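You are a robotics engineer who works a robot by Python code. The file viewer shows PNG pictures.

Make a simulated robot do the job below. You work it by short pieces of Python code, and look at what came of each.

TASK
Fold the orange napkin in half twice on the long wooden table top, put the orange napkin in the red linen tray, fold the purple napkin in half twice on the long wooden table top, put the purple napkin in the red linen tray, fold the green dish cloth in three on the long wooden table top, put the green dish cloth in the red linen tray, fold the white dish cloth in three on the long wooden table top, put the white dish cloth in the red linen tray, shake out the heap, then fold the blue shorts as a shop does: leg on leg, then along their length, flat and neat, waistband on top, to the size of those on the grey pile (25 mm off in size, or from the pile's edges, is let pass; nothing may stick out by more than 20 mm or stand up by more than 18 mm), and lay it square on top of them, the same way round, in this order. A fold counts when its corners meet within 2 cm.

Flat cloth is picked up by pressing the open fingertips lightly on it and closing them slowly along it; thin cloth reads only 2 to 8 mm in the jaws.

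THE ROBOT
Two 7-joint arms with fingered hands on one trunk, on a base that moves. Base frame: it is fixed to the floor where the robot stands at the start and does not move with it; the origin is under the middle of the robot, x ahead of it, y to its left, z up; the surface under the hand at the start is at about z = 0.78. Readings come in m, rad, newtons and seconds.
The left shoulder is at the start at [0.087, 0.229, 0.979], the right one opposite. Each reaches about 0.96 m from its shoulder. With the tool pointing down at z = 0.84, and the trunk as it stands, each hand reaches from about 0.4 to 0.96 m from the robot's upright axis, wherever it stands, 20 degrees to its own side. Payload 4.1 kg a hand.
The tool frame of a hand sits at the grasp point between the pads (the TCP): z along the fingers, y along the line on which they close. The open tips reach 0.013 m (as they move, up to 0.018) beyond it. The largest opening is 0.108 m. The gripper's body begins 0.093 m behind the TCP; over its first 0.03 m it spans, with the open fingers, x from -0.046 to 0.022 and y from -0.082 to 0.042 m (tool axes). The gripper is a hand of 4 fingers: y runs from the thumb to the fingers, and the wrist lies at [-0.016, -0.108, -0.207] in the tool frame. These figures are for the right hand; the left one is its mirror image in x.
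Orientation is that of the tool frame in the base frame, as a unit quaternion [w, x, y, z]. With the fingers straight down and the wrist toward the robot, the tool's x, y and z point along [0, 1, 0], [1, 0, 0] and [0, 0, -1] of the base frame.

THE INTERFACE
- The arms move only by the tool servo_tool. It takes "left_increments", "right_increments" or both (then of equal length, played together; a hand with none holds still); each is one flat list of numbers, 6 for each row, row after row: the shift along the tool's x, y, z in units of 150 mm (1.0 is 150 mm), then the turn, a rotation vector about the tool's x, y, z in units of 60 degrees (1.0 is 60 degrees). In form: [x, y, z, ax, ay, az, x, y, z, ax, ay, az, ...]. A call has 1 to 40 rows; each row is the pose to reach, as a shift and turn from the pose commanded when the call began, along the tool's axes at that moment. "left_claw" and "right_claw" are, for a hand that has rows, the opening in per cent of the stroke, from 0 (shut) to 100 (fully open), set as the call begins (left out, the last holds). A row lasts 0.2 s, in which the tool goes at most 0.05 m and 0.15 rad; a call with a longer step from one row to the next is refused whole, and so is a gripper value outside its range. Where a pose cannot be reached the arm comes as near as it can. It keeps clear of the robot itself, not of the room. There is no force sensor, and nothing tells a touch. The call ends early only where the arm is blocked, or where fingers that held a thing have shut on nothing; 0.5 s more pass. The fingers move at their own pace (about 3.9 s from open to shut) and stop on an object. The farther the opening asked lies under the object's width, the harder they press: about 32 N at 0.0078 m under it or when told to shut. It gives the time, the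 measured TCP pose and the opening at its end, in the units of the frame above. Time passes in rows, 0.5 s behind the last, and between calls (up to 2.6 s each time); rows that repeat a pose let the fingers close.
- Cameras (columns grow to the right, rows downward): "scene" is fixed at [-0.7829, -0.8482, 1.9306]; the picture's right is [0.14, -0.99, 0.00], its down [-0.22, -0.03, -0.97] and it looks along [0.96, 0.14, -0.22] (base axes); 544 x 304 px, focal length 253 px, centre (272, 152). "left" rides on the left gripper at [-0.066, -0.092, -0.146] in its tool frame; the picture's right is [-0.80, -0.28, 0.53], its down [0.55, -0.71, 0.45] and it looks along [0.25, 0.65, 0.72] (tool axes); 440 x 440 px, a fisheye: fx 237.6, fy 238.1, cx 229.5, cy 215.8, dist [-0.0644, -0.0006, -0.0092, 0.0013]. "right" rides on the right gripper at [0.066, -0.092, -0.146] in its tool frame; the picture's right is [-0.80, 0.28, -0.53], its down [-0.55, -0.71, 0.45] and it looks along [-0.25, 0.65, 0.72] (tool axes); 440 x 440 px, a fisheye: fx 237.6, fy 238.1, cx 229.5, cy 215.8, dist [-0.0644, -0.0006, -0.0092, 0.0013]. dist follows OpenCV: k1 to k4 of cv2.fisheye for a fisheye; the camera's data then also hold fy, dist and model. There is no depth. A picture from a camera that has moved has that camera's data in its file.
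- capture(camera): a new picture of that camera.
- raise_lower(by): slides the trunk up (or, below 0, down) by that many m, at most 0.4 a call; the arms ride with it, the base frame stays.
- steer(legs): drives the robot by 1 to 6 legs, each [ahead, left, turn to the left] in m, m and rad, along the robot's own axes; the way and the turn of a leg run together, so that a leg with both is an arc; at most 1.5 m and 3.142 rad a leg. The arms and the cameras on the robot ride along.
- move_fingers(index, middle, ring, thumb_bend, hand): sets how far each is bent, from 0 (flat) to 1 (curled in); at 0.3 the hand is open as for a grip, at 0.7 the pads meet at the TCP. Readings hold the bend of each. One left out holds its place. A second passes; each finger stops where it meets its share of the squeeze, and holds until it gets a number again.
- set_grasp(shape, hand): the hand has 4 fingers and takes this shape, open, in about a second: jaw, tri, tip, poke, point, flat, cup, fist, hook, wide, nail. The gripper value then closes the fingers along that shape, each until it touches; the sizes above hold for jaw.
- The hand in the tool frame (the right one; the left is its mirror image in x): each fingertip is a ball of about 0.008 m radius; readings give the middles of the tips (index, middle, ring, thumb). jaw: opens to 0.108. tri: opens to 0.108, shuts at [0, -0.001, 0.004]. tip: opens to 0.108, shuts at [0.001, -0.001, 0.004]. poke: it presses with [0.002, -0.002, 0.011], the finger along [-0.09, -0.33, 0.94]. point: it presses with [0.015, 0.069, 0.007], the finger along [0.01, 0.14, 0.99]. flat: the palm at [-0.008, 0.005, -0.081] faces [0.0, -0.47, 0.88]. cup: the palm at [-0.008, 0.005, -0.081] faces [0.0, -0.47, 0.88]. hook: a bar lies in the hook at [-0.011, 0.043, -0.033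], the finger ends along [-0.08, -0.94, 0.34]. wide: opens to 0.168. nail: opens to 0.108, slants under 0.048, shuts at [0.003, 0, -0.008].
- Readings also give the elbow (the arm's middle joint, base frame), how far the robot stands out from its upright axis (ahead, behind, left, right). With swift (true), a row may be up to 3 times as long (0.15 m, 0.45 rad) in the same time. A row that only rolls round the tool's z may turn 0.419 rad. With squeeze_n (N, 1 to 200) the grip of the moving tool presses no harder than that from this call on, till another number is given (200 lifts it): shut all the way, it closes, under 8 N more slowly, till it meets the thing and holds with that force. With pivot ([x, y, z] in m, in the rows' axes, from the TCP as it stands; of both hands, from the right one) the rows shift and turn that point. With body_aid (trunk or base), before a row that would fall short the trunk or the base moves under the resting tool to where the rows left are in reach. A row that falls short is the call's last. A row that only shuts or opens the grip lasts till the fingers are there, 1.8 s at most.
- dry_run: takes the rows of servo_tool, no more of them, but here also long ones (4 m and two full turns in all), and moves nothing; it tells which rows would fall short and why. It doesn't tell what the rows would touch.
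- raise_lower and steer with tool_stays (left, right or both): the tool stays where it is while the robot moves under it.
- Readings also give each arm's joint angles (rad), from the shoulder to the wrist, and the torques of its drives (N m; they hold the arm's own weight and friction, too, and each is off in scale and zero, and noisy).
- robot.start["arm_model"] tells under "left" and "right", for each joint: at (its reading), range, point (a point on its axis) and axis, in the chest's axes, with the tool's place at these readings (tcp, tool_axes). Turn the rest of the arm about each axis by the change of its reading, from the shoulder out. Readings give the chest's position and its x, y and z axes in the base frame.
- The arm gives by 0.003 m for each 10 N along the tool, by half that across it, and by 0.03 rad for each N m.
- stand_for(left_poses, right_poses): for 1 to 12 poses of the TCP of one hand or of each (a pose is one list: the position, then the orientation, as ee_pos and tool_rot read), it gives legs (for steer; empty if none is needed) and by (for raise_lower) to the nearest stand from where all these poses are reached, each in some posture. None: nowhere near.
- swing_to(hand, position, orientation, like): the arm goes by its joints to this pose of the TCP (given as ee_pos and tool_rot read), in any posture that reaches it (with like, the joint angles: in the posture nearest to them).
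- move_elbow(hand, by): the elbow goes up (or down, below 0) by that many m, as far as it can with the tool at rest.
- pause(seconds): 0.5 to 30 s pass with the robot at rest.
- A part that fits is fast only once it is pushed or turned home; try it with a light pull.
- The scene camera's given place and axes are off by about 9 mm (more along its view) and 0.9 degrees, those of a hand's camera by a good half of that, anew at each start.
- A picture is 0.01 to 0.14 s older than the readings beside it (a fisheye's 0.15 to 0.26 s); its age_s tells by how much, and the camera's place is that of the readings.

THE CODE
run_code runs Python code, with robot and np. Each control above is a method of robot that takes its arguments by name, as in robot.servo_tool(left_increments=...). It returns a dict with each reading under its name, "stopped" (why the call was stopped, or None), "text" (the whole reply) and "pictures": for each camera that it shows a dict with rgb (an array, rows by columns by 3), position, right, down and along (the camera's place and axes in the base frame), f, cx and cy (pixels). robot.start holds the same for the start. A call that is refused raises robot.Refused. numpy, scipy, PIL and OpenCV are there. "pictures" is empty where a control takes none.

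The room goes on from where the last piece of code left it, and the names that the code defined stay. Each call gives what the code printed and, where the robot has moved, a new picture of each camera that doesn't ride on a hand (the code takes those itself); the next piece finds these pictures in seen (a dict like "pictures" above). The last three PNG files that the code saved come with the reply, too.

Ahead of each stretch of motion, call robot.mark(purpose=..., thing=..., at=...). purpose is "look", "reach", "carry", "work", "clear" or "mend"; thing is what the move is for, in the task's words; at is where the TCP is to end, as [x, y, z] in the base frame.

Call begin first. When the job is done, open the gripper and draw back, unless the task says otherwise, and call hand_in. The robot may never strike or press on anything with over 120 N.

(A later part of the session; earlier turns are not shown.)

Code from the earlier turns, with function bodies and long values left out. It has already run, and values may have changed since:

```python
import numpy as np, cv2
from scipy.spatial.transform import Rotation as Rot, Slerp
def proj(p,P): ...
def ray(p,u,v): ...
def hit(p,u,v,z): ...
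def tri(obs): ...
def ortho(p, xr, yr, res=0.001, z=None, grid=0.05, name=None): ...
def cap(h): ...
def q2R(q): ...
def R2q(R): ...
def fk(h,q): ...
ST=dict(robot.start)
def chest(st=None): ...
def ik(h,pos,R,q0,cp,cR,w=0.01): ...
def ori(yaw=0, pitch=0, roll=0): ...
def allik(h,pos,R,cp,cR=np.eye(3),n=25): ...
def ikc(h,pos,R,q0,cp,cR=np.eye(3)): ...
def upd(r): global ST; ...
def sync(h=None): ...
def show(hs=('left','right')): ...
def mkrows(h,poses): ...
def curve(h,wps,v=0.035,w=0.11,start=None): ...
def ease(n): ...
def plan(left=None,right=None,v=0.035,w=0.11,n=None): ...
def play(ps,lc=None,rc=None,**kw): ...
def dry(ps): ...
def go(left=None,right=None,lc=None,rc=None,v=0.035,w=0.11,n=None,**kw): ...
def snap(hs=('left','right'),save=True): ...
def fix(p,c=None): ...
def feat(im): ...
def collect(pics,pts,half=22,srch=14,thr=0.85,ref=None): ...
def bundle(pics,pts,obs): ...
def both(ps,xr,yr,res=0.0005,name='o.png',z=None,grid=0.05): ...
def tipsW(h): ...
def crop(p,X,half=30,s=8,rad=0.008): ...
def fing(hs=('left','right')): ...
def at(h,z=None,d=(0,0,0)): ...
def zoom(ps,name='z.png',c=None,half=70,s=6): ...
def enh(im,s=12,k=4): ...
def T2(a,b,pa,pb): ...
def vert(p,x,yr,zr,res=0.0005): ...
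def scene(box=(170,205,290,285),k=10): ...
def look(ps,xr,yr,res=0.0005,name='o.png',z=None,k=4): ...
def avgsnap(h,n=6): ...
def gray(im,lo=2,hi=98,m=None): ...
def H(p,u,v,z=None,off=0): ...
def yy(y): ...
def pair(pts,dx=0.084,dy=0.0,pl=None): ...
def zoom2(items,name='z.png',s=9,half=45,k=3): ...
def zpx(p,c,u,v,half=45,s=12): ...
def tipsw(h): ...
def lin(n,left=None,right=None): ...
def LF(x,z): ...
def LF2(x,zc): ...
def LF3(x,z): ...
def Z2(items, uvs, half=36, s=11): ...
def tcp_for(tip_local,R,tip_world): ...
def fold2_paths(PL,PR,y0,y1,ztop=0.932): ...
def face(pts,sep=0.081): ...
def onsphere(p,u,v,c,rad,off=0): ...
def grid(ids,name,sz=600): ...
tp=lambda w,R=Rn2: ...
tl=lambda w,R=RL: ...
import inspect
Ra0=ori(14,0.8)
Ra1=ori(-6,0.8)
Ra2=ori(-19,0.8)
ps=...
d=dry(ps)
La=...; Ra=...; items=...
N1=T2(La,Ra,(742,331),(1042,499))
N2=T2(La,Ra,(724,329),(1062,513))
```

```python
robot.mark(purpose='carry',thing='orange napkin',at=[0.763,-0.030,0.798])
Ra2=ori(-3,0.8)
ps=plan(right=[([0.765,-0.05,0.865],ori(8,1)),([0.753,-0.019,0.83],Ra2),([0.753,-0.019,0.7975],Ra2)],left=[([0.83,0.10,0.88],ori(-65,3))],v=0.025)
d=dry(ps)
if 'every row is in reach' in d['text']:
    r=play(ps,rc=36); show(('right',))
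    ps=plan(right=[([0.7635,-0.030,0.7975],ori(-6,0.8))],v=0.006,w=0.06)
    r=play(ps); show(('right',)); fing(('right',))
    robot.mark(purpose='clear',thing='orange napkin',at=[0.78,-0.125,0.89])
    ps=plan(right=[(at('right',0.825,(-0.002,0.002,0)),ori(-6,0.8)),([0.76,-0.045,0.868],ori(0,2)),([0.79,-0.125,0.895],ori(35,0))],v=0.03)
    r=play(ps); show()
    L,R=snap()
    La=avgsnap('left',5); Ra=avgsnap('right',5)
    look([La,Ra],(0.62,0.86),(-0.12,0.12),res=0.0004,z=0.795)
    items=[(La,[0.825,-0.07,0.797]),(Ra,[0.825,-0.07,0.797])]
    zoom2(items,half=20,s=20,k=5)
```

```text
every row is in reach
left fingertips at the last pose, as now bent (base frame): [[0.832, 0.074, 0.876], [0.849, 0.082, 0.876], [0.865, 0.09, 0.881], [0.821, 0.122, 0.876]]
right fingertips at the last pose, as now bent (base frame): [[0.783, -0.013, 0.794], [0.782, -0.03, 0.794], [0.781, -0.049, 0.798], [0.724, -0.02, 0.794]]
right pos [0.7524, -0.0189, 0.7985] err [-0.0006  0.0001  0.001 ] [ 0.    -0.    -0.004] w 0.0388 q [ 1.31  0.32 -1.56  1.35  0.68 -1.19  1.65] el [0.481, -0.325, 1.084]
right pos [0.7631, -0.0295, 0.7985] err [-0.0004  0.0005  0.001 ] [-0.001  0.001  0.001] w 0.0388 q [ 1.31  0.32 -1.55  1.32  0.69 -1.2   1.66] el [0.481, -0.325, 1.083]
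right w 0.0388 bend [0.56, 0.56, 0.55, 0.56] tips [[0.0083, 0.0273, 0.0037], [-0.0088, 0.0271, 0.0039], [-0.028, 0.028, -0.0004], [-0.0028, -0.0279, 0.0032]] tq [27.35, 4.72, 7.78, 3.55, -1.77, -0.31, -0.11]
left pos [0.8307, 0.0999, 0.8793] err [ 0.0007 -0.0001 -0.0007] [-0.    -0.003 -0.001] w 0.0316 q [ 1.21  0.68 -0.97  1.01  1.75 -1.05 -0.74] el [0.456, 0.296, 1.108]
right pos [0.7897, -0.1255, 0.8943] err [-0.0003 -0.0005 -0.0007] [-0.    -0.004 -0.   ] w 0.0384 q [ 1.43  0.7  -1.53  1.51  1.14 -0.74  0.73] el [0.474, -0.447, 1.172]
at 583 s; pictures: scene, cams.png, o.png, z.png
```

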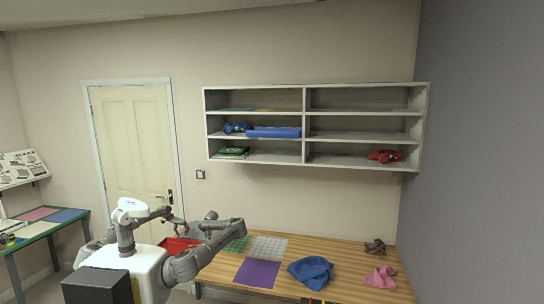

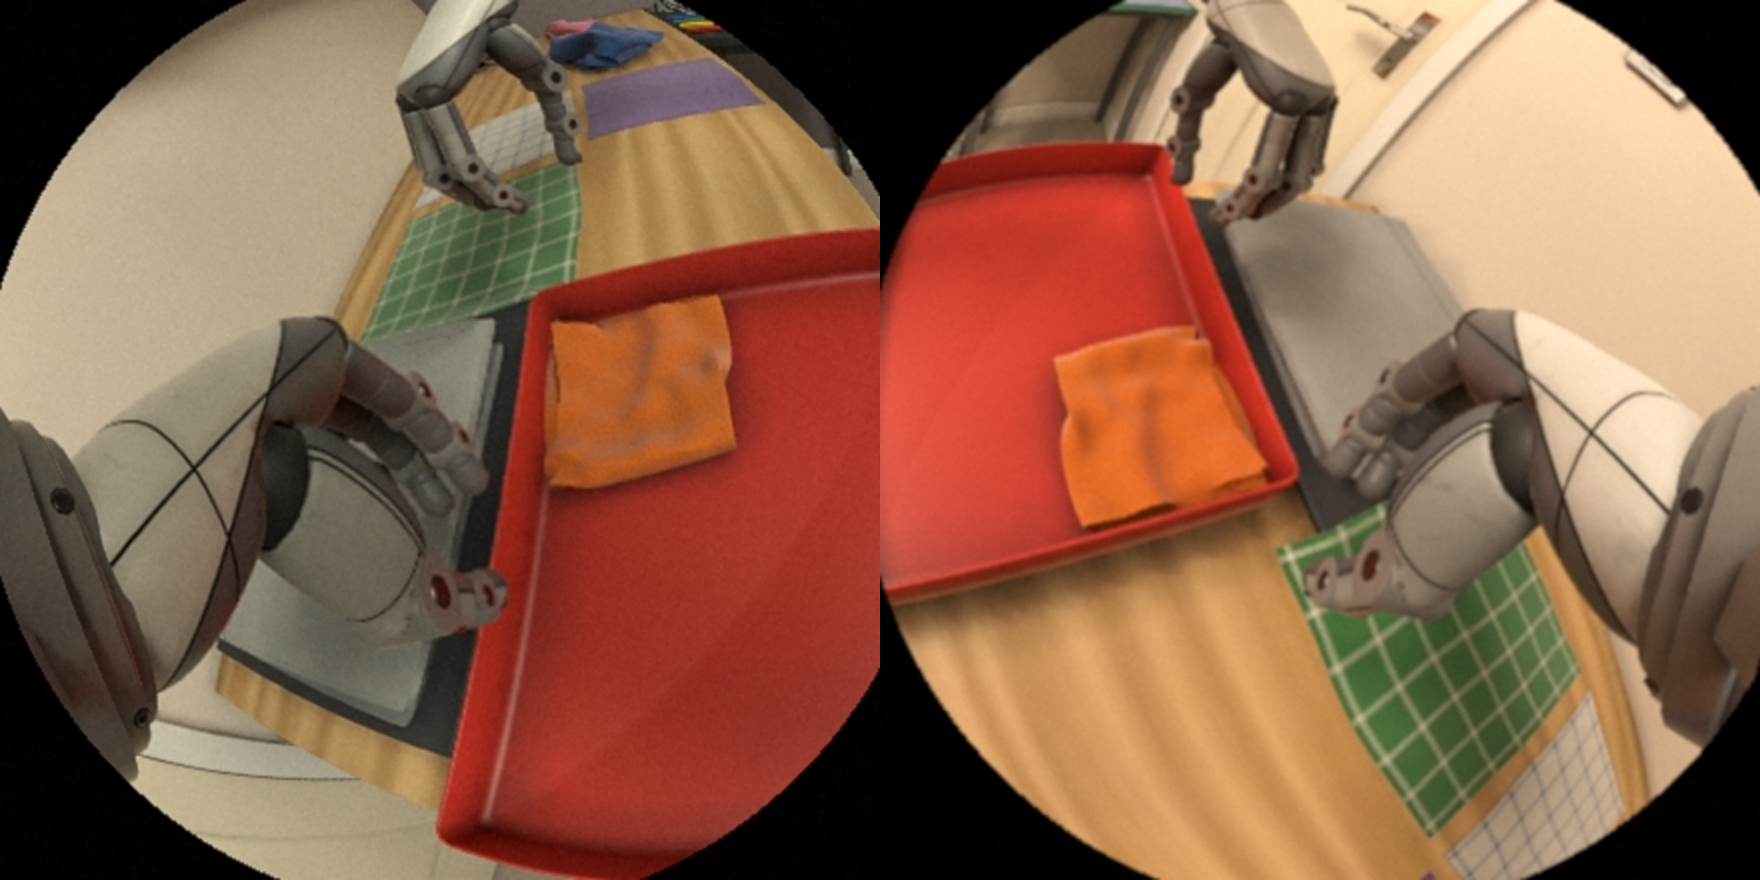

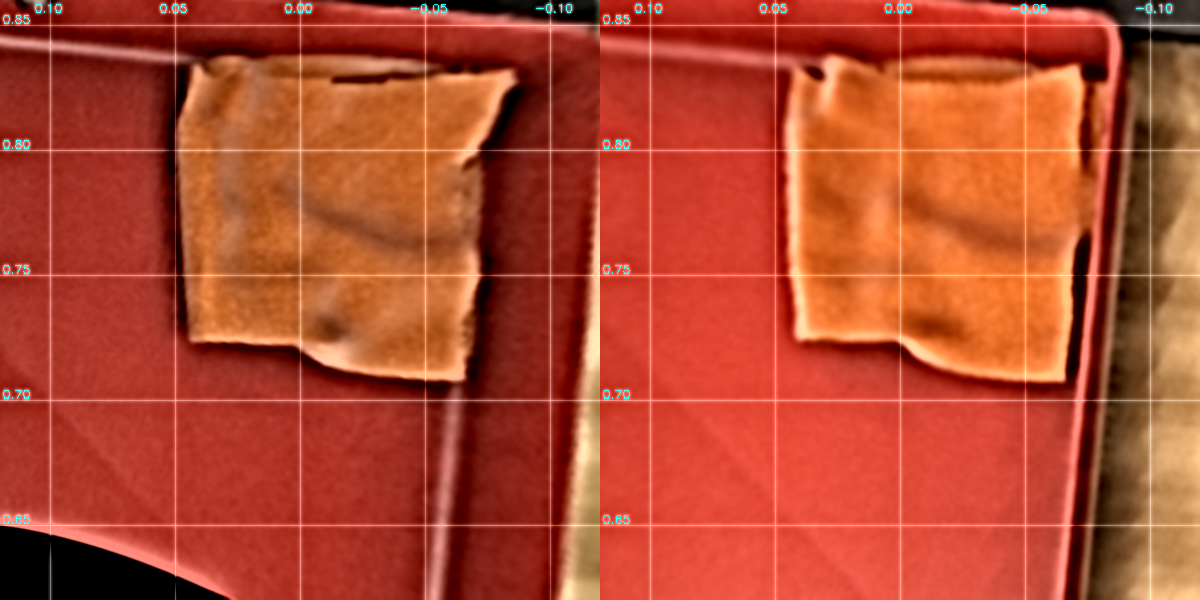

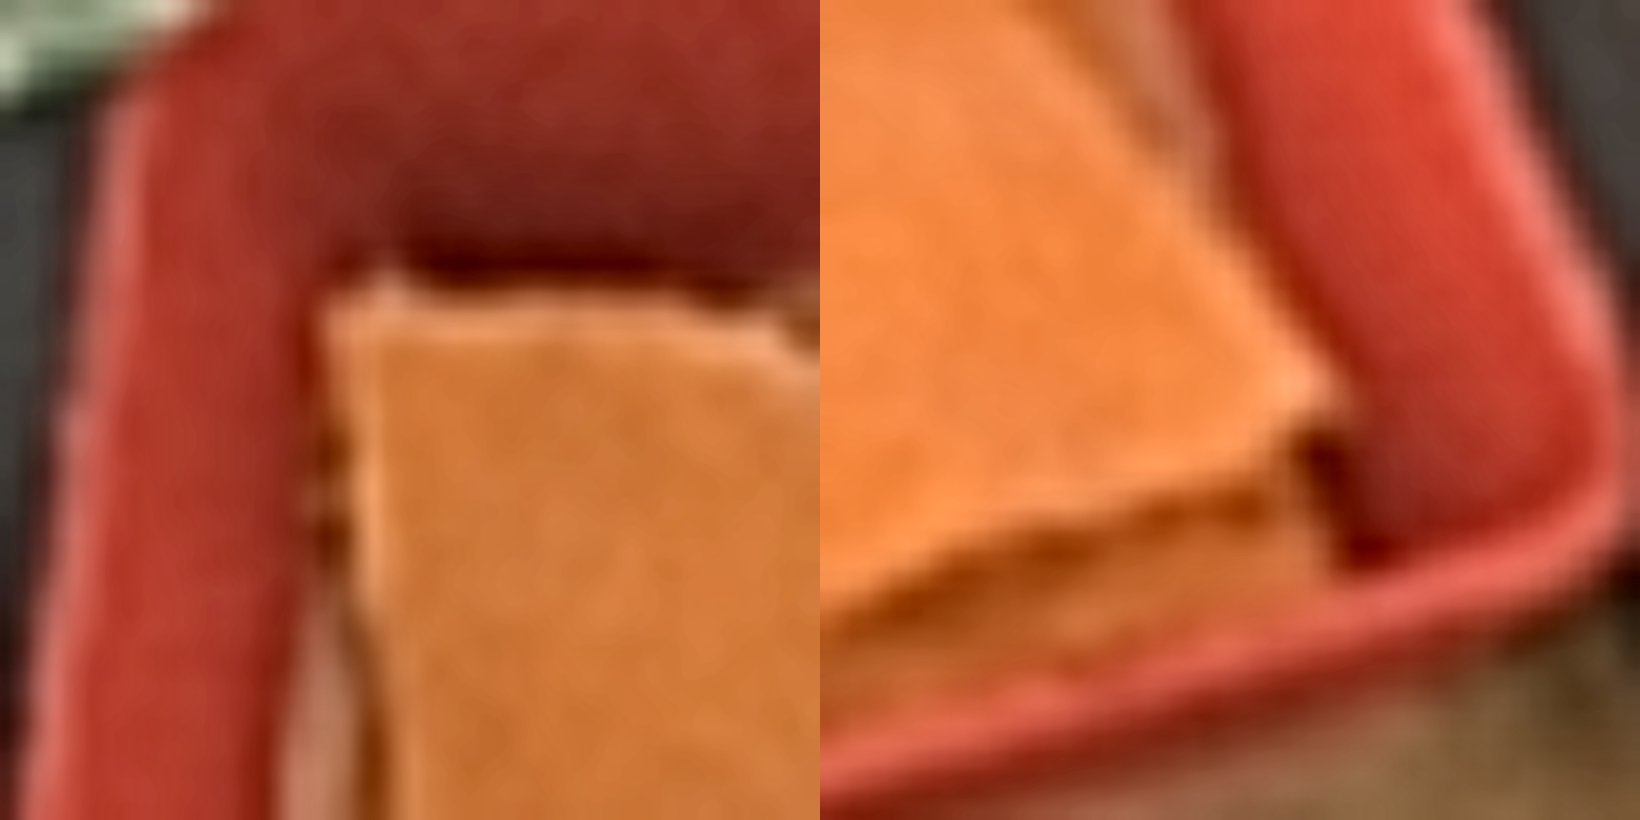

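```python
am=robot.start['arm_model']['right']
print({k:(v if k!='joints' else None) for k,v in am.items()})
print(ST.keys())
print({k:ST[k] for k in ST if not k.startswith('left') and not k.startswith('right') and k!='text'})
```

```text
{'at': [-0.13125, 1.66452, 0.78295, 2.15234, 1.64986, -1.52594, 0.61505], 'range': [[-1.15192, 2.96706], [-0.40143, 2.56563], [-2.56563, 2.56563], [0.03491, 2.51327], [-2.86234, 2.86234], [-2.00713, 2.00713], [-3.00197, 3.00197]], 'point': [[0.0671, -0.1635, 0.0009], [0.0643, -0.237, 0.0012], [0.0612, -0.3513, 0.0124], [0.0789, -0.6168, 0.0578], [0.1633, -0.5812, 0.1191], [0.345, -0.5045, 0.2446], [0.3783, -0.5047, 0.2009]], 'axis': [[-0.0009, -0.9547, 0.2977], [-0.9918, 0.039, 0.122], [-0.0271, -0.9949, 0.0975], [-0.6108, 0.0937, 0.7862], [0.6761, 0.5785, 0.4563], [0.459, -0.8151, 0.3533], [0.606, -0.0035, -0.7954]], 'slides': [False, False, False, False, False, False, False], 'tcp': [0.4543, -0.4892, 0.0382], 'tool_axes': [[-0.0001, 1.0, -0.0044], [1.0, 0.0001, 0.0053], [0.0053, -0.0044, -1.0]]}
dict_keys(['stopped', 'text', 't', 'left_ee_pos', 'left_tool_rot', 'left_grip_width', 'left_shape', 'left_bend', 'left_fingertips', 'left_joint angles', 'left_joint torques', 'left_elbow', 'right_ee_pos', 'right_tool_rot', 'right_grip_width', 'right_shape', 'right_bend', 'right_fingertips', 'right_joint angles', 'right_joint torques', 'right_elbow', 'trunk travel left (down, up)', 'robot x, y, heading', 'stands out', 'chest position', 'chest axes', 'pictures', 'arm_model', "left joints allow a turn about the tool's z of", "right joints allow a turn about the tool's z of", 'stopped in row 11 (left hand)'])
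{'stopped': None, 't': 583.4, 'trunk travel left (down, up)': [-0.676, 0.264], 'robot x, y, heading': [0.0223, -0.0873, 0.009], 'stands out': [0.87, 0.29, 0.46, 0.44], 'chest position': [0.0254, -0.0862, 1.1667], 'chest axes': [[1.0, 0.0041, -0.0056], [-0.0041, 1.0, -0.0004], [0.0056, 0.0004, 1.0]], 'pictures': {'scene': {'position': array([-0.7829, -0.8482,  1.9306]), 'right': array([ 0.1436, -0.9896,  0.    ]), 'down': array([-0.2205, -0.032 , -0.9749]), 'along': array([ 0.9648,  0.14  , -0.2228]), 'f': 253.3, 'cx': 272.0, 'cy': 152.0, 'age_s': 0.051, 'rgb': array([[[123, 120, 103],
        [128, 125, 108],
        [130, 128, 109],
        ...,
        [100,  99,  94],
        [101,  98,  94],
        [ 99,  97,  93]],

       [[127, 126, 107],
        [128, 126, 107],
        [130, 129, 109],
        ...,
        [100,  97,  92],
        [101,  99,  94],
        [101, 100,  95]],

       [[129, 128, 108],
        [130, 128, 108],
        [130, 127, 108],
        ...,
        [ 99,  97,  92],
        [100,  98,  93],
        [102, 101,  95]],

       ...,

       [[110, 107,  94],
        [107, 105,  90],
        [106, 104,  90],
        ...,
        [134, 132, 125],
        [134, 131, 124],
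        [134, 131, 124]],

       [[109, 107,  92],
        [107, 104,  91],
        [104, 103,  89],
        ...,
        [133, 131, 124],
        [135, 132, 126],
        [133, 131, 124]],

       [[106, 105,  91],
        [103, 102,  88],
        [100,  98,  84],
        ...,
        [133, 130, 123],
        [134, 132, 124],
        [132, 131, 123]]], shape=(304, 544, 3), dtype=uint8)}, 'right': {'position': array([ 0.3688, -0.4276,  1.1249]), 'right': array([ 0.2829, -0.7979,  0.5324]), 'down': array([-0.7064, -0.5488, -0.4471]), 'along': array([ 0.6489, -0.2496, -0.7188]), 'f': 237.6, 'cx': 229.5, 'cy': 215.8, 'fy': 238.1, 'dist': array([-0.0644, -0.0006, -0.0092,  0.0013]), 'model': 'fisheye', 'age_s': 0.178, 'rgb': array([[[0, 0, 0],
        [0, 0, 0],
        [1, 1, 2],
        ...,
        [0, 0, 0],
        [0, 0, 0],
        [0, 0, 0]],

       [[0, 2, 1],
        [0, 1, 0],
        [0, 1, 1],
        ...,
        [2, 1, 1],
        [0, 0, 0],
        [0, 0, 0]],

       [[0, 0, 0],
        [0, 0, 0],
        [0, 0, 0],
        ...,
        [1, 2, 1],
        [0, 0, 0],
        [0, 0, 0]],

       ...,

       [[0, 0, 0],
        [1, 1, 1],
        [2, 1, 2],
        ...,
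        [1, 1, 0],
        [1, 2, 0],
        [1, 1, 0]],

       [[0, 0, 0],
        [0, 0, 0],
        [0, 0, 0],
        ...,
        [1, 1, 0],
        [0, 0, 0],
        [0, 1, 0]],

       [[0, 0, 0],
        [0, 1, 0],
        [0, 1, 0],
        ...,
        [2, 2, 2],
        [0, 0, 0],
        [0, 0, 0]]], shape=(440, 440, 3), dtype=uint8)}, 'left': {'position': array([ 0.464 , -0.1599,  1.2746]), 'right': array([-0.2832, -0.7977, -0.5325]), 'down': array([-0.7063,  0.5491, -0.4469]), 'along': array([ 0.6488,  0.2495, -0.7189]), 'f': 237.6, 'cx': 229.5, 'cy': 215.8, 'fy': 238.1, 'dist': array([-0.0644, -0.0006, -0.0092,  0.0013]), 'model': 'fisheye', 'age_s': 0.212, 'rgb': array([[[2, 2, 1],
        [1, 1, 0],
        [1, 0, 2],
        ...,
        [2, 2, 0],
        [3, 2, 1],
        [0, 0, 0]],

       [[3, 2, 2],
        [2, 2, 0],
        [1, 1, 1],
        ...,
        [5, 5, 3],
        [3, 4, 0],
        [2, 2, 0]],

       [[1, 3, 2],
        [2, 2, 3],
        [1, 3, 3],
        ...,
        [4, 2, 1],
        [2, 0, 0],
        [1, 1, 0]],

       ...,

       [[1, 1, 0],
        [2, 3, 1],
        [0, 1, 0],
        ...,
        [2, 2, 3],
        [1, 2, 1],
        [0, 1, 0]],

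       [[0, 0, 0],
        [0, 0, 0],
        [0, 0, 0],
        ...,
        [1, 3, 2],
        [0, 2, 1],
        [0, 1, 0]],

       [[0, 0, 0],
        [0, 0, 0],
        [2, 0, 2],
        ...,
        [0, 0, 0],
        [0, 1, 0],
        [0, 1, 0]]], shape=(440, 440, 3), dtype=uint8)}}, 'arm_model': {'left': {'at': [2.23367, 0.58119, -1.21789, 1.19328, -1.56085, 1.70536, -2.03278], 'range': [[-1.15192, 2.96706], [-0.40143, 2.56563], [-2.56563, 2.56563], [0.03491, 2.51327], [-2.86234, 2.86234], [-2.00713, 2.00713], [-3.00197, 3.00197]], 'point': [[0.0671, 0.1678, 0.0001], [0.0842, 0.2311, 0.0336], [0.1709, 0.2417, 0.1081], [0.3731, 0.2351, 0.2867], [0.424, 0.1558, 0.344], [0.4385, -0.0722, 0.3935], [0.4718, -0.0723, 0.3498]], 'axis': [[0.0009, -0.956, -0.2933], [-0.6176, -0.2312, 0.7517], [-0.7553, -0.092, -0.6489], [0.6553, -0.1178, -0.7461], [-0.2711, 0.8853, -0.3779], [0.7115, 0.4487, 0.5408], [-0.606, 0.0024, 0.7954]], 'slides': [False, False, False, False, False, False, False], 'tcp': [0.5478, -0.0891, 0.1872], 'tool_axes': [[-0.0012, 1.0, -0.0038], [1.0, 0.0012, 0.0053], [0.0053, -0.0038, -1.0]]}, 'right': {'at': [-0.13125, 1.66452, 0.78295, 2.15234, 1.64986, -1.52594, 0.61505], 'range': [[-1.15192, 2.96706], [-0.40143, 2.56563], [-2.56563, 2.56563], [0.03491, 2.51327], [-2.86234, 2.86234], [-2.00713, 2.00713], [-3.00197, 3.00197]], 'point': [[0.0671, -0.1635, 0.0009], [0.0643, -0.237, 0.0012], [0.0612, -0.3513, 0.0124], [0.0789, -0.6168, 0.0578], [0.1633, -0.5812, 0.1191], [0.345, -0.5045, 0.2446], [0.3783, -0.5047, 0.2009]], 'axis': [[-0.0009, -0.9547, 0.2977], [-0.9918, 0.039, 0.122], [-0.0271, -0.9949, 0.0975], [-0.6108, 0.0937, 0.7862], [0.6761, 0.5785, 0.4563], [0.459, -0.8151, 0.3533], [0.606, -0.0035, -0.7954]], 'slides': [False, False, False, False,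 False, False, False], 'tcp': [0.4543, -0.4892, 0.0382], 'tool_axes': [[-0.0001, 1.0, -0.0044], [1.0, 0.0001, 0.0053], [0.0053, -0.0044, -1.0]]}}, 'stopped in row 11 (left hand)': 'the arm was blocked; the commanded pose is now the measured one'}
at 583 s; pictures: none, as the robot has not moved
```

```python
ST.pop('pictures',None); ST.pop('arm_model',None)
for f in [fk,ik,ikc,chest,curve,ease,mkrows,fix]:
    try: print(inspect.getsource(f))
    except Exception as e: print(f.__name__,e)
print(ST['text'][:1800])
```

```text
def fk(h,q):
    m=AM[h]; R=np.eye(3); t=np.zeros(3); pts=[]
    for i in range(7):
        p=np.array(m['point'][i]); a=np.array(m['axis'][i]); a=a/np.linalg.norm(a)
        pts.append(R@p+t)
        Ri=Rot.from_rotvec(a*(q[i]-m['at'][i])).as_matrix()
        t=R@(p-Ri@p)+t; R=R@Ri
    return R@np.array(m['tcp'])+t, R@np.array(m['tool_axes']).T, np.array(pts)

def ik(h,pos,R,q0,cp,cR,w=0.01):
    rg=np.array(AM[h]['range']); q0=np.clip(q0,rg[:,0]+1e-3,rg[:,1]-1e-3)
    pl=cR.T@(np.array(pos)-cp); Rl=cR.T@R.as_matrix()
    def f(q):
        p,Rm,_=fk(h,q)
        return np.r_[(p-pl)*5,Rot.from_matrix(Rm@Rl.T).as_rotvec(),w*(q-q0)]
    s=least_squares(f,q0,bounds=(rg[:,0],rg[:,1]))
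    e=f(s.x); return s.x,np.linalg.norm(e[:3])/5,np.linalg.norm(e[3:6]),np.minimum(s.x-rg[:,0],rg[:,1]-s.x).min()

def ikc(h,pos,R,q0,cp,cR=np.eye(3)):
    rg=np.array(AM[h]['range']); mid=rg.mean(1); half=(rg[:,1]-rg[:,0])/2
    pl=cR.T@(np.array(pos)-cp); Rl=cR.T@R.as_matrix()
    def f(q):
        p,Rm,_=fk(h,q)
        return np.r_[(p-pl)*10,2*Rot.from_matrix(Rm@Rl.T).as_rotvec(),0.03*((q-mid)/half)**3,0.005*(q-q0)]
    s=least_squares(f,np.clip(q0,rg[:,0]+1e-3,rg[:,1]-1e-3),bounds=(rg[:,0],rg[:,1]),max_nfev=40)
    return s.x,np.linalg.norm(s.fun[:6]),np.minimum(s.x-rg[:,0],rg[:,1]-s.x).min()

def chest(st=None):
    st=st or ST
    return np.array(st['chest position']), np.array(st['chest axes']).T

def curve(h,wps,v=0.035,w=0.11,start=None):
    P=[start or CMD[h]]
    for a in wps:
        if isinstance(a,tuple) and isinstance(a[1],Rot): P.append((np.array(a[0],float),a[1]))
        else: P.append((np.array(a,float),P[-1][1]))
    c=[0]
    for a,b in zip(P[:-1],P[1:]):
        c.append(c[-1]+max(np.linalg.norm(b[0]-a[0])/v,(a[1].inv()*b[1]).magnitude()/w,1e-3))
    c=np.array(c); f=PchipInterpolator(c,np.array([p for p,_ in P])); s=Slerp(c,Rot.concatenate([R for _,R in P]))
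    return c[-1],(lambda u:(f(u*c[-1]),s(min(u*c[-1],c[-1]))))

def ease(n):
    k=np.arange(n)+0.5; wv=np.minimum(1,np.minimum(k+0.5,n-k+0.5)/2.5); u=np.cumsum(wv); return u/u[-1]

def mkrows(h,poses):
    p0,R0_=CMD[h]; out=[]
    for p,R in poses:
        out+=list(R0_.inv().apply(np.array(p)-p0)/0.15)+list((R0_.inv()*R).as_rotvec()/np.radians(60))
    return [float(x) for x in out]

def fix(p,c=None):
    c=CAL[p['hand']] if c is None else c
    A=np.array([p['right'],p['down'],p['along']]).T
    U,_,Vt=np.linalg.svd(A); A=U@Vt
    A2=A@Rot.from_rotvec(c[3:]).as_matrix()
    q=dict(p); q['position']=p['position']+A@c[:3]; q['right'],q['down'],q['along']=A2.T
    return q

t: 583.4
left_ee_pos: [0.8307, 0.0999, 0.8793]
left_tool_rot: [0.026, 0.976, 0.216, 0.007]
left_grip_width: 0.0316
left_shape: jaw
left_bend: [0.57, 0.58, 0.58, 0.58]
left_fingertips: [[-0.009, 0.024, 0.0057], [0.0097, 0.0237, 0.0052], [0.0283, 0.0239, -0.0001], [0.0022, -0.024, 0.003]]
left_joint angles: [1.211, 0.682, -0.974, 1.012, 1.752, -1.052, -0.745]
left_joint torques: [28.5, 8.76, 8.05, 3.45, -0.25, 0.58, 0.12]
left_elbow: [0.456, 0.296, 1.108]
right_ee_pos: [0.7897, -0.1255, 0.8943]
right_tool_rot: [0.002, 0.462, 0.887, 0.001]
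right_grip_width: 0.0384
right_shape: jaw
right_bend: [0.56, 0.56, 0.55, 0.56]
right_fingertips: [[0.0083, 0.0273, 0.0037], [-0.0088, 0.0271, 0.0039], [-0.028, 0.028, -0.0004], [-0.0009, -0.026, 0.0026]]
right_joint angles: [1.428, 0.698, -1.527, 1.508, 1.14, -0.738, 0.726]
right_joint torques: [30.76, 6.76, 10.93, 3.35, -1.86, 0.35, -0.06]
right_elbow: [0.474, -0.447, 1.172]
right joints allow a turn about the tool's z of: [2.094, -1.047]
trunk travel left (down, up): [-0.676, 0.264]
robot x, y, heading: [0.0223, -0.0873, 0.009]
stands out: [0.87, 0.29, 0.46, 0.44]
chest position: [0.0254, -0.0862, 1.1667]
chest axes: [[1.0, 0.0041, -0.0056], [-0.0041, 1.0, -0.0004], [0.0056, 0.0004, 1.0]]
at 583 s; pictures: none, as the robot has not moved
```

```python
def path_eval(D,cz,v=0.11,gam=0,p0=75,verbose=False,h='right'):
    sg=-1 if h=='right' else 1
    P=[(0.15,0.793,0),(0.03,0.84,25),(-0.06,0.80,60),(-0.02,0.78,p0),(-0.01,0.786,60),(0.05,0.845,35),(0.10,0.89,15),(0.16,0.85,-5),(0.215,0.797,-20)]
    q=np.array([1.0,0.4,-1.4,1.6,0.7,-1.1,1.5]) if h=='right' else np.array([1.0,0.4,-1.4,1.6,0.7,-1.1,-1.5])
    cp=np.array([0,0,cz]); out=[]
    for u,z,p in P:
        R=ori(0,p,gam)
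        q,e,m=ikc(h,[D+u,sg*v,z],R,q,cp)
        pts=fk(h,q)[2]+cp
        out.append((e,m,q,pts))
        if verbose: print(u,z,p,'e',round(e,3),'m',round(m,2),np.round(q,2),'el',np.round(pts[3],2),'wr',np.round(pts[5],2))
    return max(o[0] for o in out),min(o[1] for o in out),sum(np.abs(a[2]-b[2]).max() for a,b in zip(out[:-1],out[1:]))
for D in [0.48,0.54,0.60,0.66]:
    print(D,[tuple(np.round(path_eval(D,cz),2)) for cz in [0.9,1.0,1.1,1.17]])
path_eval(0.58,1.05,verbose=True)
```

```text
0.48 [(np.float64(0.45), np.float64(0.0), np.float64(6.09)), (np.float64(0.0), np.float64(0.0), np.float64(5.39)), (np.float64(0.0), np.float64(0.1), np.float64(5.41)), (np.float64(0.0), np.float64(0.24), np.float64(5.13))]
0.54 [(np.float64(0.06), np.float64(0.0), np.float64(5.39)), (np.float64(0.0), np.float64(0.04), np.float64(5.41)), (np.float64(0.0), np.float64(0.22), np.float64(5.59)), (np.float64(0.0), np.float64(0.37), np.float64(5.36))]
0.6 [(np.float64(0.0), np.float64(0.09), np.float64(5.69)), (np.float64(0.0), np.float64(0.22), np.float64(5.58)), (np.float64(0.0), np.float64(0.38), np.float64(5.77)), (np.float64(0.0), np.float64(0.52), np.float64(5.78))]
0.66 [(np.float64(0.27), np.float64(0.23), np.float64(5.74)), (np.float64(0.22), np.float64(0.33), np.float64(5.82)), (np.float64(0.27), np.float64(0.33), np.float64(5.97)), (np.float64(0.35), np.float64(0.33), np.float64(5.84))]
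0.15 0.793 0 e 0.0 m 0.77 [ 1.29  0.79 -1.37  1.75  0.8  -1.21  1.39] el [ 0.43 -0.41  1.02] wr [ 0.62 -0.13  1.  ]
0.03 0.84 25 e 0.001 m 0.23 [ 0.85  0.78 -1.11  2.28  0.04 -1.62  1.44] el [ 0.36 -0.45  0.89] wr [ 0.42 -0.13  0.98]
-0.06 0.8 60 e 0.001 m 0.36 [ 0.2   0.59 -1.03  2.15 -1.18 -1.19  1.47] el [ 0.16 -0.42  0.73] wr [ 0.29 -0.13  0.81]
-0.02 0.78 75 e 0.0 m 0.67 [ 0.18  0.54 -0.91  1.84 -1.59 -1.05  1.88] el [ 0.16 -0.41  0.72] wr [ 0.33 -0.13  0.73]
-0.01 0.786 60 e 0.0 m 0.51 [ 0.11  0.42 -0.79  2.01 -1.2  -0.91  1.42] el [ 0.14 -0.37  0.7 ] wr [ 0.34 -0.13  0.8 ]
0.05 0.845 35 e 0.0 m 0.35 [ 0.43  0.27 -0.62  2.16 -0.38 -1.4   0.77] el [ 0.26 -0.31  0.72] wr [ 0.42 -0.13  0.95]
0.1 0.89 15 e 0.001 m 0.27 [ 0.83  0.45 -0.61  2.02  0.22 -1.74  0.91] el [ 0.38 -0.34  0.84] wr [ 0.52 -0.13  1.06]
0.16 0.85 -5 e 0.001 m 0.49 [ 1.17  0.66 -0.94  1.64  0.83 -1.52  1.08] el [ 0.43 -0.38  0.98] wr [ 0.65 -0.13  1.07]
0.215 0.797 -20 e 0.0 m 0.73 [ 1.43  0.52 -1.32  1.05  1.33 -1.28  0.85] el [ 0.47 -0.3   1.04] wr [ 0.76 -0.13  1.03]
at 583 s; pictures: none, as the robot has not moved
```

```python
robot.mark(purpose='reach',thing='purple napkin',at=[0.63,-0.42,0.87])
r=upd(robot.steer(legs=[[-0.0864,-0.1425,-0.1015]])); sync(); print(ST['robot x, y, heading'],ST['chest position'])
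TH=-5.3
ps=plan(left=[([0.70,-0.26,0.885],ori(-35,1)),([0.637,-0.415,0.875],ori(TH,0.8))],right=[([0.615,-0.625,0.875],ori(TH,0.8))],v=0.04)
d=dry(ps)
if 'every row is in reach' in d['text']:
    r=play(ps,lc=100,rc=100); show()
    L,R=snap()
    La=avgsnap('left',3); Ra=avgsnap('right',3)
    look([La,Ra],(0.42,0.84),(-0.74,-0.32),res=0.0006,z=0.7815)
```

```text
[-0.0763, -0.2214, -0.098] [-0.0682, -0.2245, 1.1667]
every row is in reach
left fingertips at the last pose, as now bent (base frame): [[0.659, -0.427, 0.871], [0.661, -0.408, 0.871], [0.663, -0.39, 0.876], [0.612, -0.411, 0.872]]
right fingertips at the last pose, as now bent (base frame): [[0.643, -0.62, 0.872], [0.641, -0.637, 0.872], [0.64, -0.656, 0.876], [0.588, -0.625, 0.872]]
left pos [0.6365, -0.4157, 0.8748] err [-0.0005 -0.0007 -0.0002] [ 0.002  0.004 -0.005] w 0.104 q [ 1.28  0.21 -1.25  1.34  0.61 -1.4   1.41] el [0.399, -0.069, 1.066]
right pos [0.6153, -0.6257, 0.8755] err [ 0.0003 -0.0007  0.0005] [ 0.003 -0.006 -0.002] w 0.1047 q [ 1.18  1.2  -1.47  1.79  0.82 -0.83  1.21] el [0.205, -0.787, 1.17]
at 589 s; pictures: scene, cams.png, o.png
```

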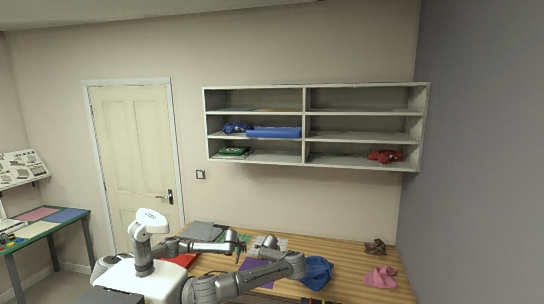

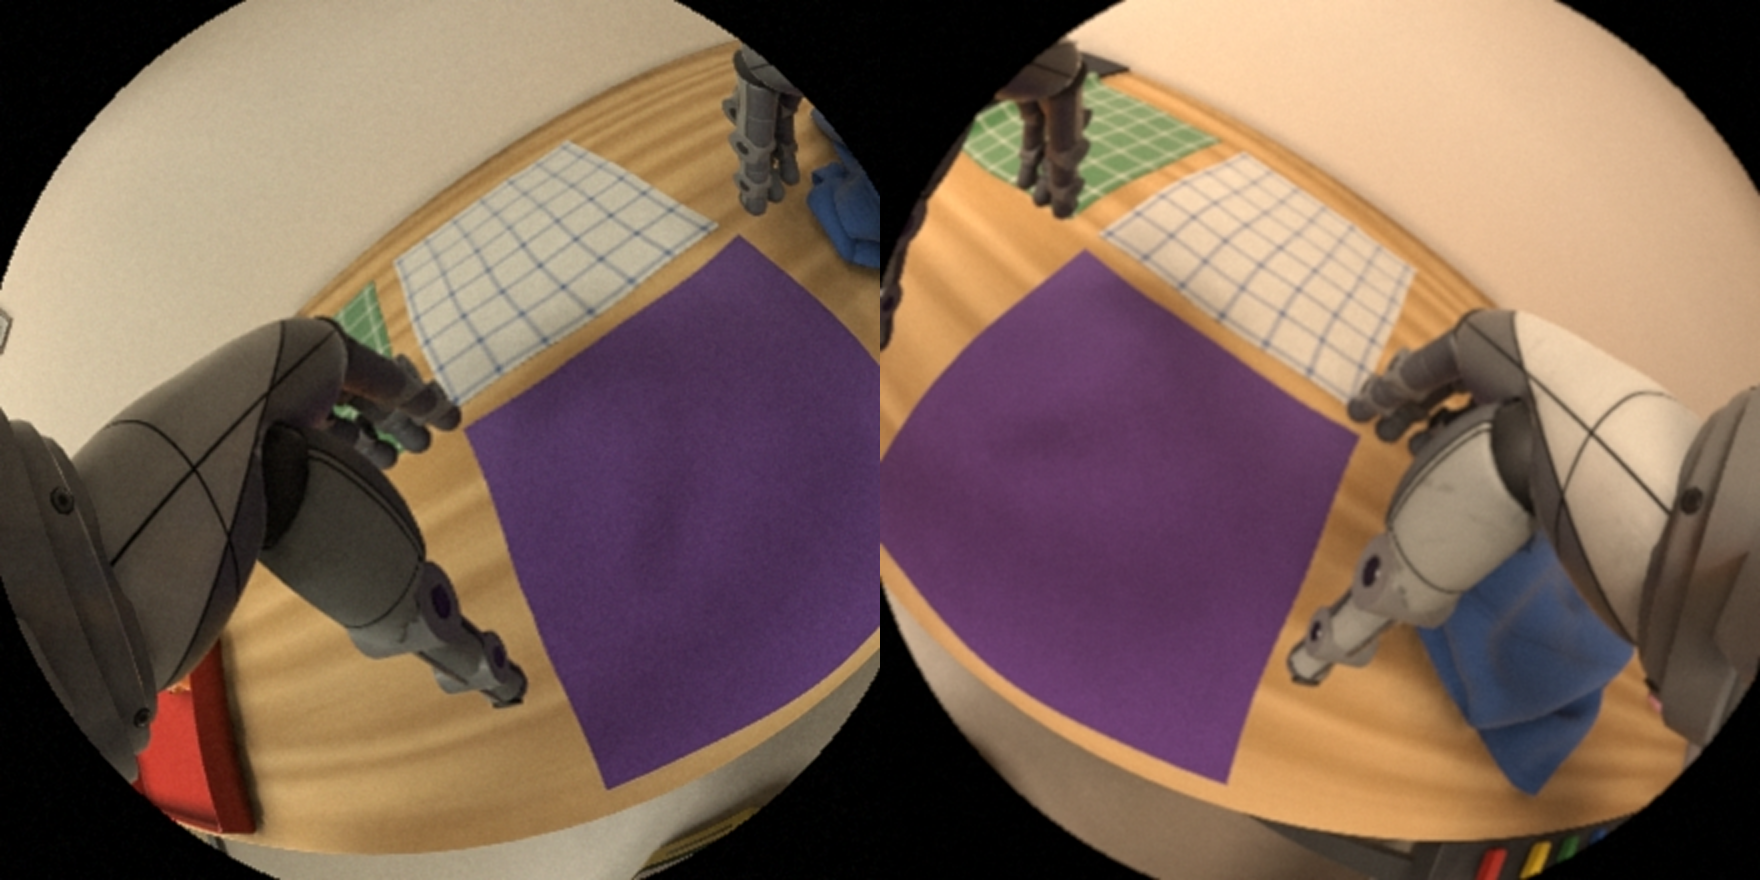

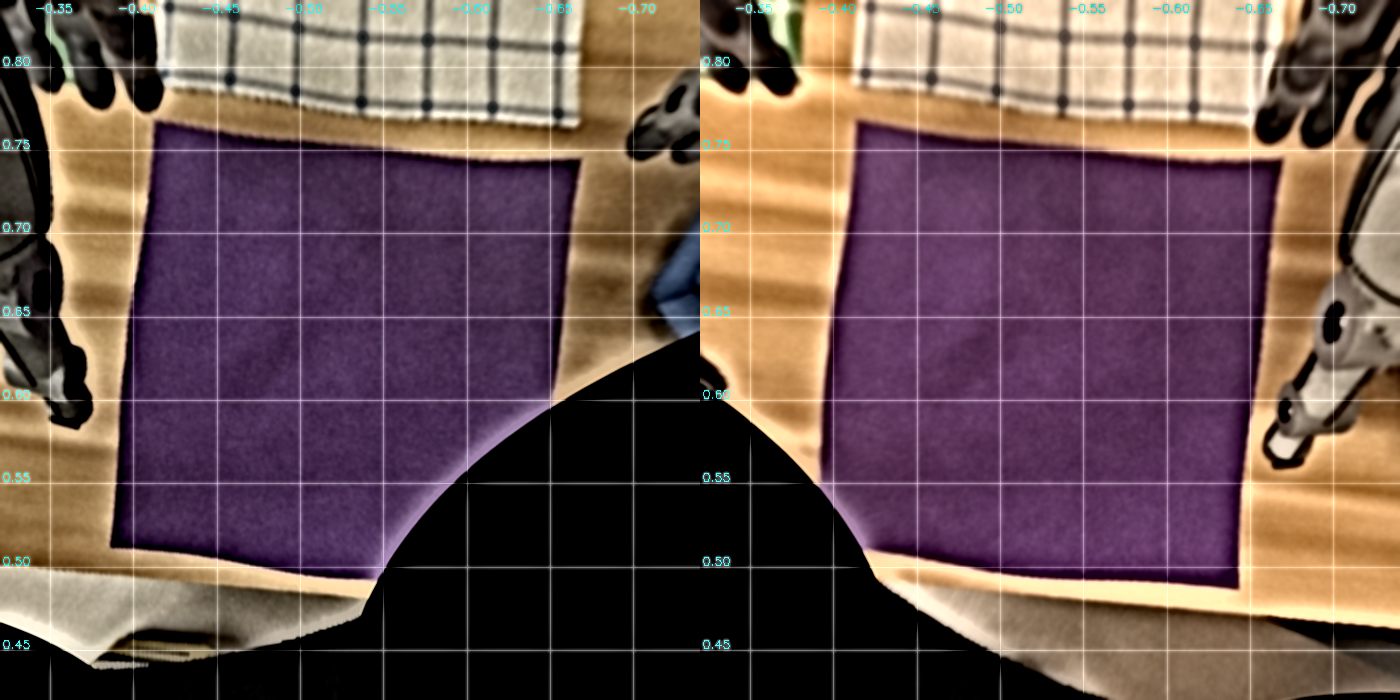

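```python
z=0.7815
FL=H(La,465,430,z); FR=H(Ra,1359,436,z,880); NL=H(La,608,790,z); NR=H(Ra,1227,785,z,880)
T2(La,Ra,(465,430),(1086,249)); T2(La,Ra,(739,235),(1359,436))
def edgefit(p,ys,x0=lambda y:0.5+ (y+0.35)*0.0925,z=0.7805,span=0.009):
    q=fix(p); out=[]
    for y in ys:
        xs=x0(y)+np.linspace(-span,span,73); uv=proj(q,np.c_[xs,np.full_like(xs,y),np.full_like(xs,z)]).astype(np.float32)
        c=cv2.remap(q['rgb'],uv[None,:,0],uv[None,:,1],cv2.INTER_CUBIC)[0].astype(float)
        s=(c[:,0]-c[:,2])/(c.sum(1)+1); s=(s-s[:12].mean())/(s[-12:].mean()-s[:12].mean()); 
        out.append((xs[-1]-np.clip(s,0,1).sum()*(xs[1]-xs[0]),y))
    return np.array(out)
E=np.vstack([edgefit(La,np.arange(-0.16,-0.50,-0.03)),edgefit(Ra,np.arange(-0.50,-0.66,-0.03))]); print(np.round(E,4))
k=np.polyfit(E[:,1],E[:,0],1); print(k,np.degrees(np.arctan(k[0])),np.round(E[:,0]-np.polyval(k,E[:,1]),4))
print([round(np.linalg.norm(a-b),4) for a,b in [(FL,FR),(NL,NR),(FL,NL),(FR,NR)]])
```

```text
[ 0.7658 -0.4133  0.7815]
[ 0.7437 -0.6688  0.7815]
[ 0.5114 -0.3866  0.7815]
[ 0.4866 -0.6434  0.7815]
[ 0.774 -0.412  0.775] 0.0011
[ 0.747 -0.67   0.778] 0.0002
[[ 0.5152 -0.16  ]
 [ 0.5132 -0.19  ]
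 [ 0.5107 -0.22  ]
 [ 0.5077 -0.25  ]
 [ 0.5051 -0.28  ]
 [ 0.502  -0.31  ]
 [ 0.4994 -0.34  ]
 [ 0.4964 -0.37  ]
 [ 0.4936 -0.4   ]
 [ 0.4907 -0.43  ]
 [ 0.4876 -0.46  ]
 [ 0.4847 -0.49  ]
 [ 0.4837 -0.5   ]
 [ 0.4804 -0.53  ]
 [ 0.4784 -0.56  ]
 [ 0.4758 -0.59  ]
 [ 0.4731 -0.62  ]
 [ 0.4709 -0.65  ]]
[0.0935 0.5309] 5.338887640302921 [-0.0007  0.0001  0.0004  0.0002  0.0004  0.0002  0.0004  0.0001  0.0001  0.0001 -0.0003 -0.0004 -0.0005 -0.0009 -0.0002  0.0001  0.0002  0.0008]
[np.float64(0.2565), np.float64(0.258), np.float64(0.2558), np.float64(0.2584)]
at 589 s; pictures: none, as the robot has not moved
```

```python
TH=-5.34; TO=np.array([0.5047,-0.28,0]); RT=Rot.from_euler('z',TH,degrees=True)
def W(u,v,z): return TO+RT.apply([u,v,0])+[0,0,z]
def UV(p): return RT.inv().apply(np.array(p,float)-TO)
def O(yaw=0,pitch=0,roll=0): return ori(TH+yaw,pitch,roll)
def two(pts,half,gam=0,vc=0):
    # pts: (u,z,pitch[,vc]); both hands mirrored about v=vc
    Ls=[];Rs=[]
    for a in pts:
        c=a[3] if len(a)>3 else vc
        Ls.append((W(a[0],c+half,a[1]),O(0,a[2],-gam))); Rs.append((W(a[0],c-half,a[1]),O(0,a[2],gam)))
    return dict(left=Ls,right=Rs)
print([np.round(UV(p),4) for p in (FL,FR,NL,NR)])
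robot.mark(purpose='reach',thing='purple napkin',at=list(W(0.145,-0.13,0.791)))
ps=plan(**two([(0.145,0.815,0.8,-0.2356),(0.145,0.7912,0.8,-0.2356)],0.104),v=0.02)
r=play(ps); show(); fing()
robot.mark(purpose='carry',thing='purple napkin',at=list(W(0.103,0.104,0.791)))
ps=plan(**two([(0.143,0.7912,0.8,-0.12),(0.128,0.7912,0.8,-0.03),(0.1025,0.7912,0.8,0)],0.104),v=0.022)
d=dry(ps)
if 'every row is in reach' in d['text']:
    r=play(ps); show(); fing()
    L,R=snap()
```

```text
[array([ 0.2723, -0.1084,  0.7815]), array([ 0.2742, -0.3649,  0.7815]), array([ 0.0166, -0.1055,  0.7815]), array([ 0.0158, -0.3635,  0.7815])]
left pos [0.6362, -0.425, 0.7924] err [-0.0006 -0.0005  0.0012] [ 0.001 -0.    -0.003] w 0.104 q [ 1.2   0.12 -1.33  1.17  0.53 -1.26  1.44] el [0.379, -0.088, 1.028]
right pos [0.6174, -0.632, 0.7922] err [-0.0001 -0.0004  0.001 ] [ 0.    -0.006 -0.002] w 0.1047 q [ 1.06  1.11 -1.49  1.65  0.67 -0.73  1.27] el [0.212, -0.776, 1.12]
left w 0.104 bend [0.31, 0.3, 0.3, 0.31] tips [[-0.0086, 0.0607, 0.004], [0.0099, 0.0617, 0.0037], [0.0283, 0.0602, 0.0008], [0.0074, -0.0619, 0.0022]] tq [24.28, 2.82, 7.16, 3.43, -1.19, 0.35, 0.09]
right w 0.1047 bend [0.31, 0.3, 0.3, 0.3] tips [[0.0079, 0.0603, 0.0044], [-0.0094, 0.0613, 0.0037], [-0.0284, 0.0611, 0.0008], [-0.0075, -0.0615, 0.0018]] tq [24.78, 9.07, 9.96, 4.32, -1.53, 0.21, -0.04]
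every row is in reach
left fingertips at the last pose, as now bent (base frame): [[0.675, -0.201, 0.788], [0.678, -0.182, 0.789], [0.679, -0.164, 0.792], [0.555, -0.174, 0.789]]
right fingertips at the last pose, as now bent (base frame): [[0.659, -0.391, 0.789], [0.657, -0.408, 0.789], [0.657, -0.427, 0.792], [0.536, -0.395, 0.789]]
left pos [0.6149, -0.1859, 0.7919] err [-0.0015  0.0001  0.0007] [ 0.002 -0.002  0.004] w 0.104 q [ 0.97  0.71 -1.28  1.8   0.46 -1.27  1.43] el [0.357, 0.148, 1.023]
right pos [0.5973, -0.3929, 0.7919] err [0.0002 0.0002 0.0007] [ 0.    -0.006 -0.002] w 0.1034 q [ 1.13  0.75 -1.5   1.79  0.51 -1.16  1.58] el [0.296, -0.676, 1.074]
left w 0.104 bend [0.31, 0.3, 0.3, 0.31] tips [[-0.0086, 0.0607, 0.004], [0.0099, 0.0617, 0.0037], [0.0283, 0.0602, 0.0008], [0.0074, -0.0619, 0.0022]] tq [22.45, 6.18, 8.25, 3.95, -1.21, 0.09, 0.06]
right w 0.1034 bend [0.31, 0.3, 0.3, 0.31] tips [[0.0079, 0.0603, 0.0044], [-0.0094, 0.0613, 0.0037], [-0.0284, 0.0611, 0.0008], [-0.0075, -0.0615, 0.0018]] tq [25.97, 6.57, 10.85, 6.02, -1.98, -0.02, -0.07]
at 595 s; pictures: scene, cams.png
```

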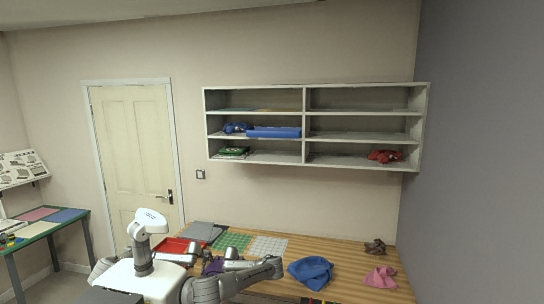

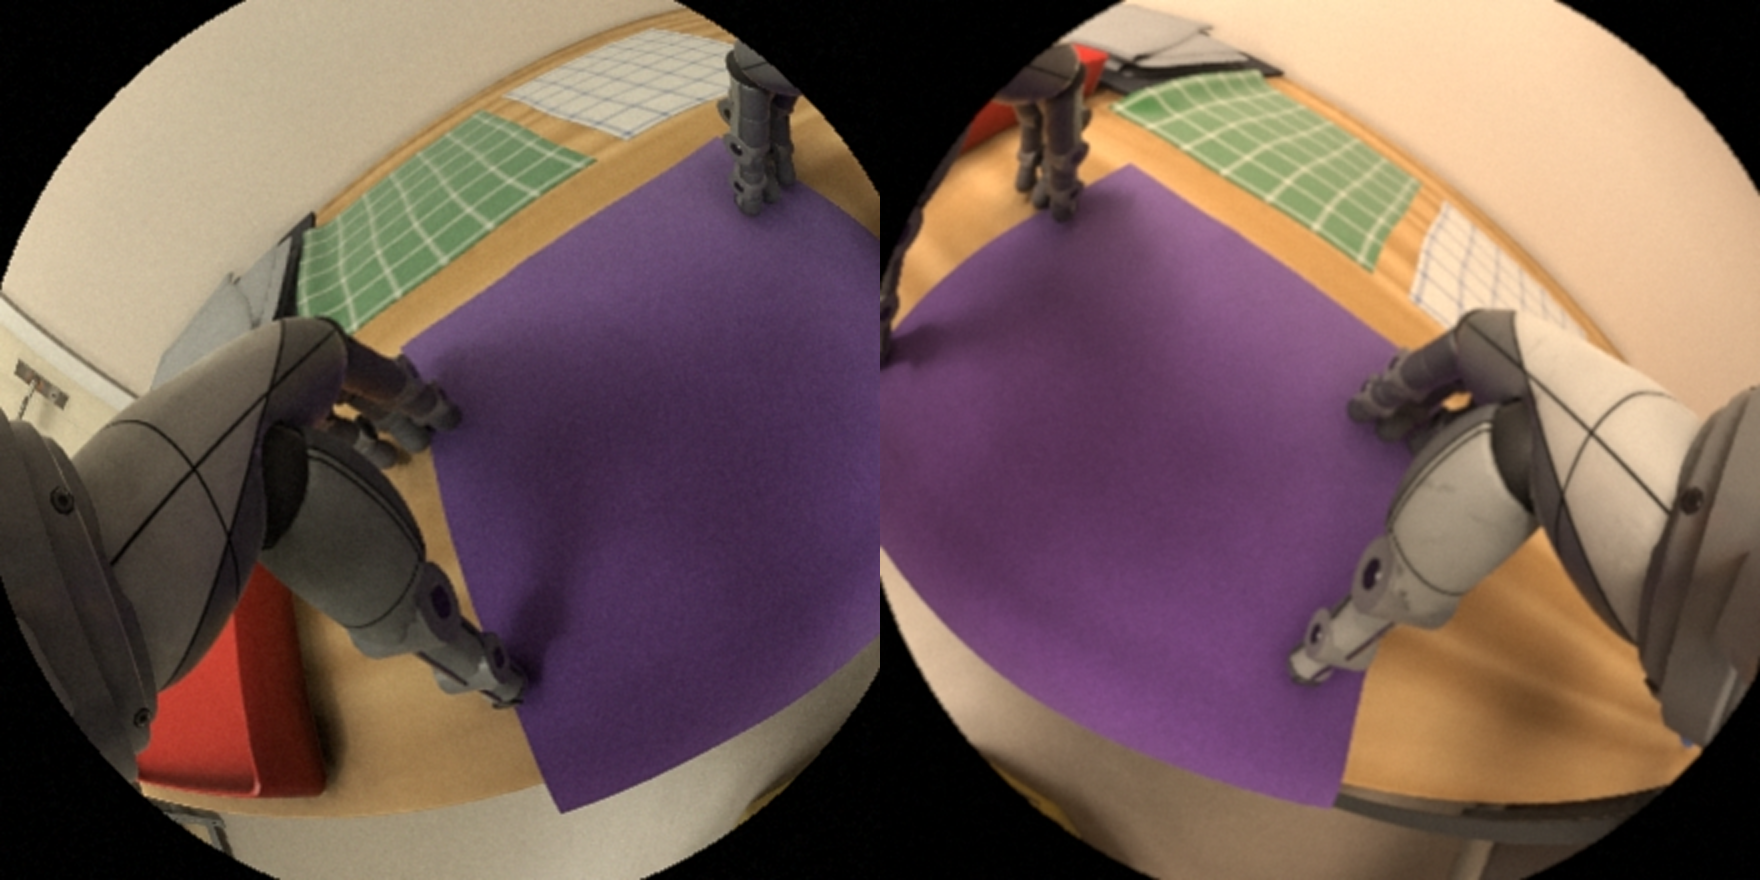

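```python
La0=avgsnap('left',3); Ra0=avgsnap('right',3)
robot.mark(purpose='reach',thing='purple napkin',at=list(W(-0.012,0.10,0.785)))
ps=plan(**two([(0.10,0.815,2,0),(0.05,0.85,12,-0.004),(0.0,0.855,25,-0.008)],0.104),v=0.03)
d=dry(ps)
if 'every row is in reach' in d['text']:
    r=play(ps,lc=60,rc=60); show()
    L,R=snap(); La=avgsnap('left',3); Ra=avgsnap('right',3)
    look([La,Ra],(0.42,0.80),(-0.48,-0.10),res=0.0006,z=0.7815)
```

```text
every row is in reach
left fingertips at the last pose, as now bent (base frame): [[0.568, -0.199, 0.877], [0.571, -0.181, 0.878], [0.571, -0.162, 0.88], [0.459, -0.173, 0.828]]
right fingertips at the last pose, as now bent (base frame): [[0.552, -0.389, 0.878], [0.55, -0.406, 0.878], [0.548, -0.425, 0.881], [0.44, -0.394, 0.828]]
left pos [0.5128, -0.1845, 0.855] err [-0.0008 -0.0001  0.    ] [ 0.003 -0.001  0.002] w 0.0649 q [ 0.82  0.77 -1.4   2.21 -0.19 -1.58  1.66] el [0.317, 0.185, 0.987]
right pos [0.4943, -0.3912, 0.8555] err [0.     0.0003 0.0005] [ 0.    -0.003 -0.001] w 0.0643 q [ 0.97  0.85 -1.59  2.23 -0.15 -1.53  1.84] el [0.248, -0.719, 1.042]
at 597 s; pictures: scene, cams.png, o.png
```

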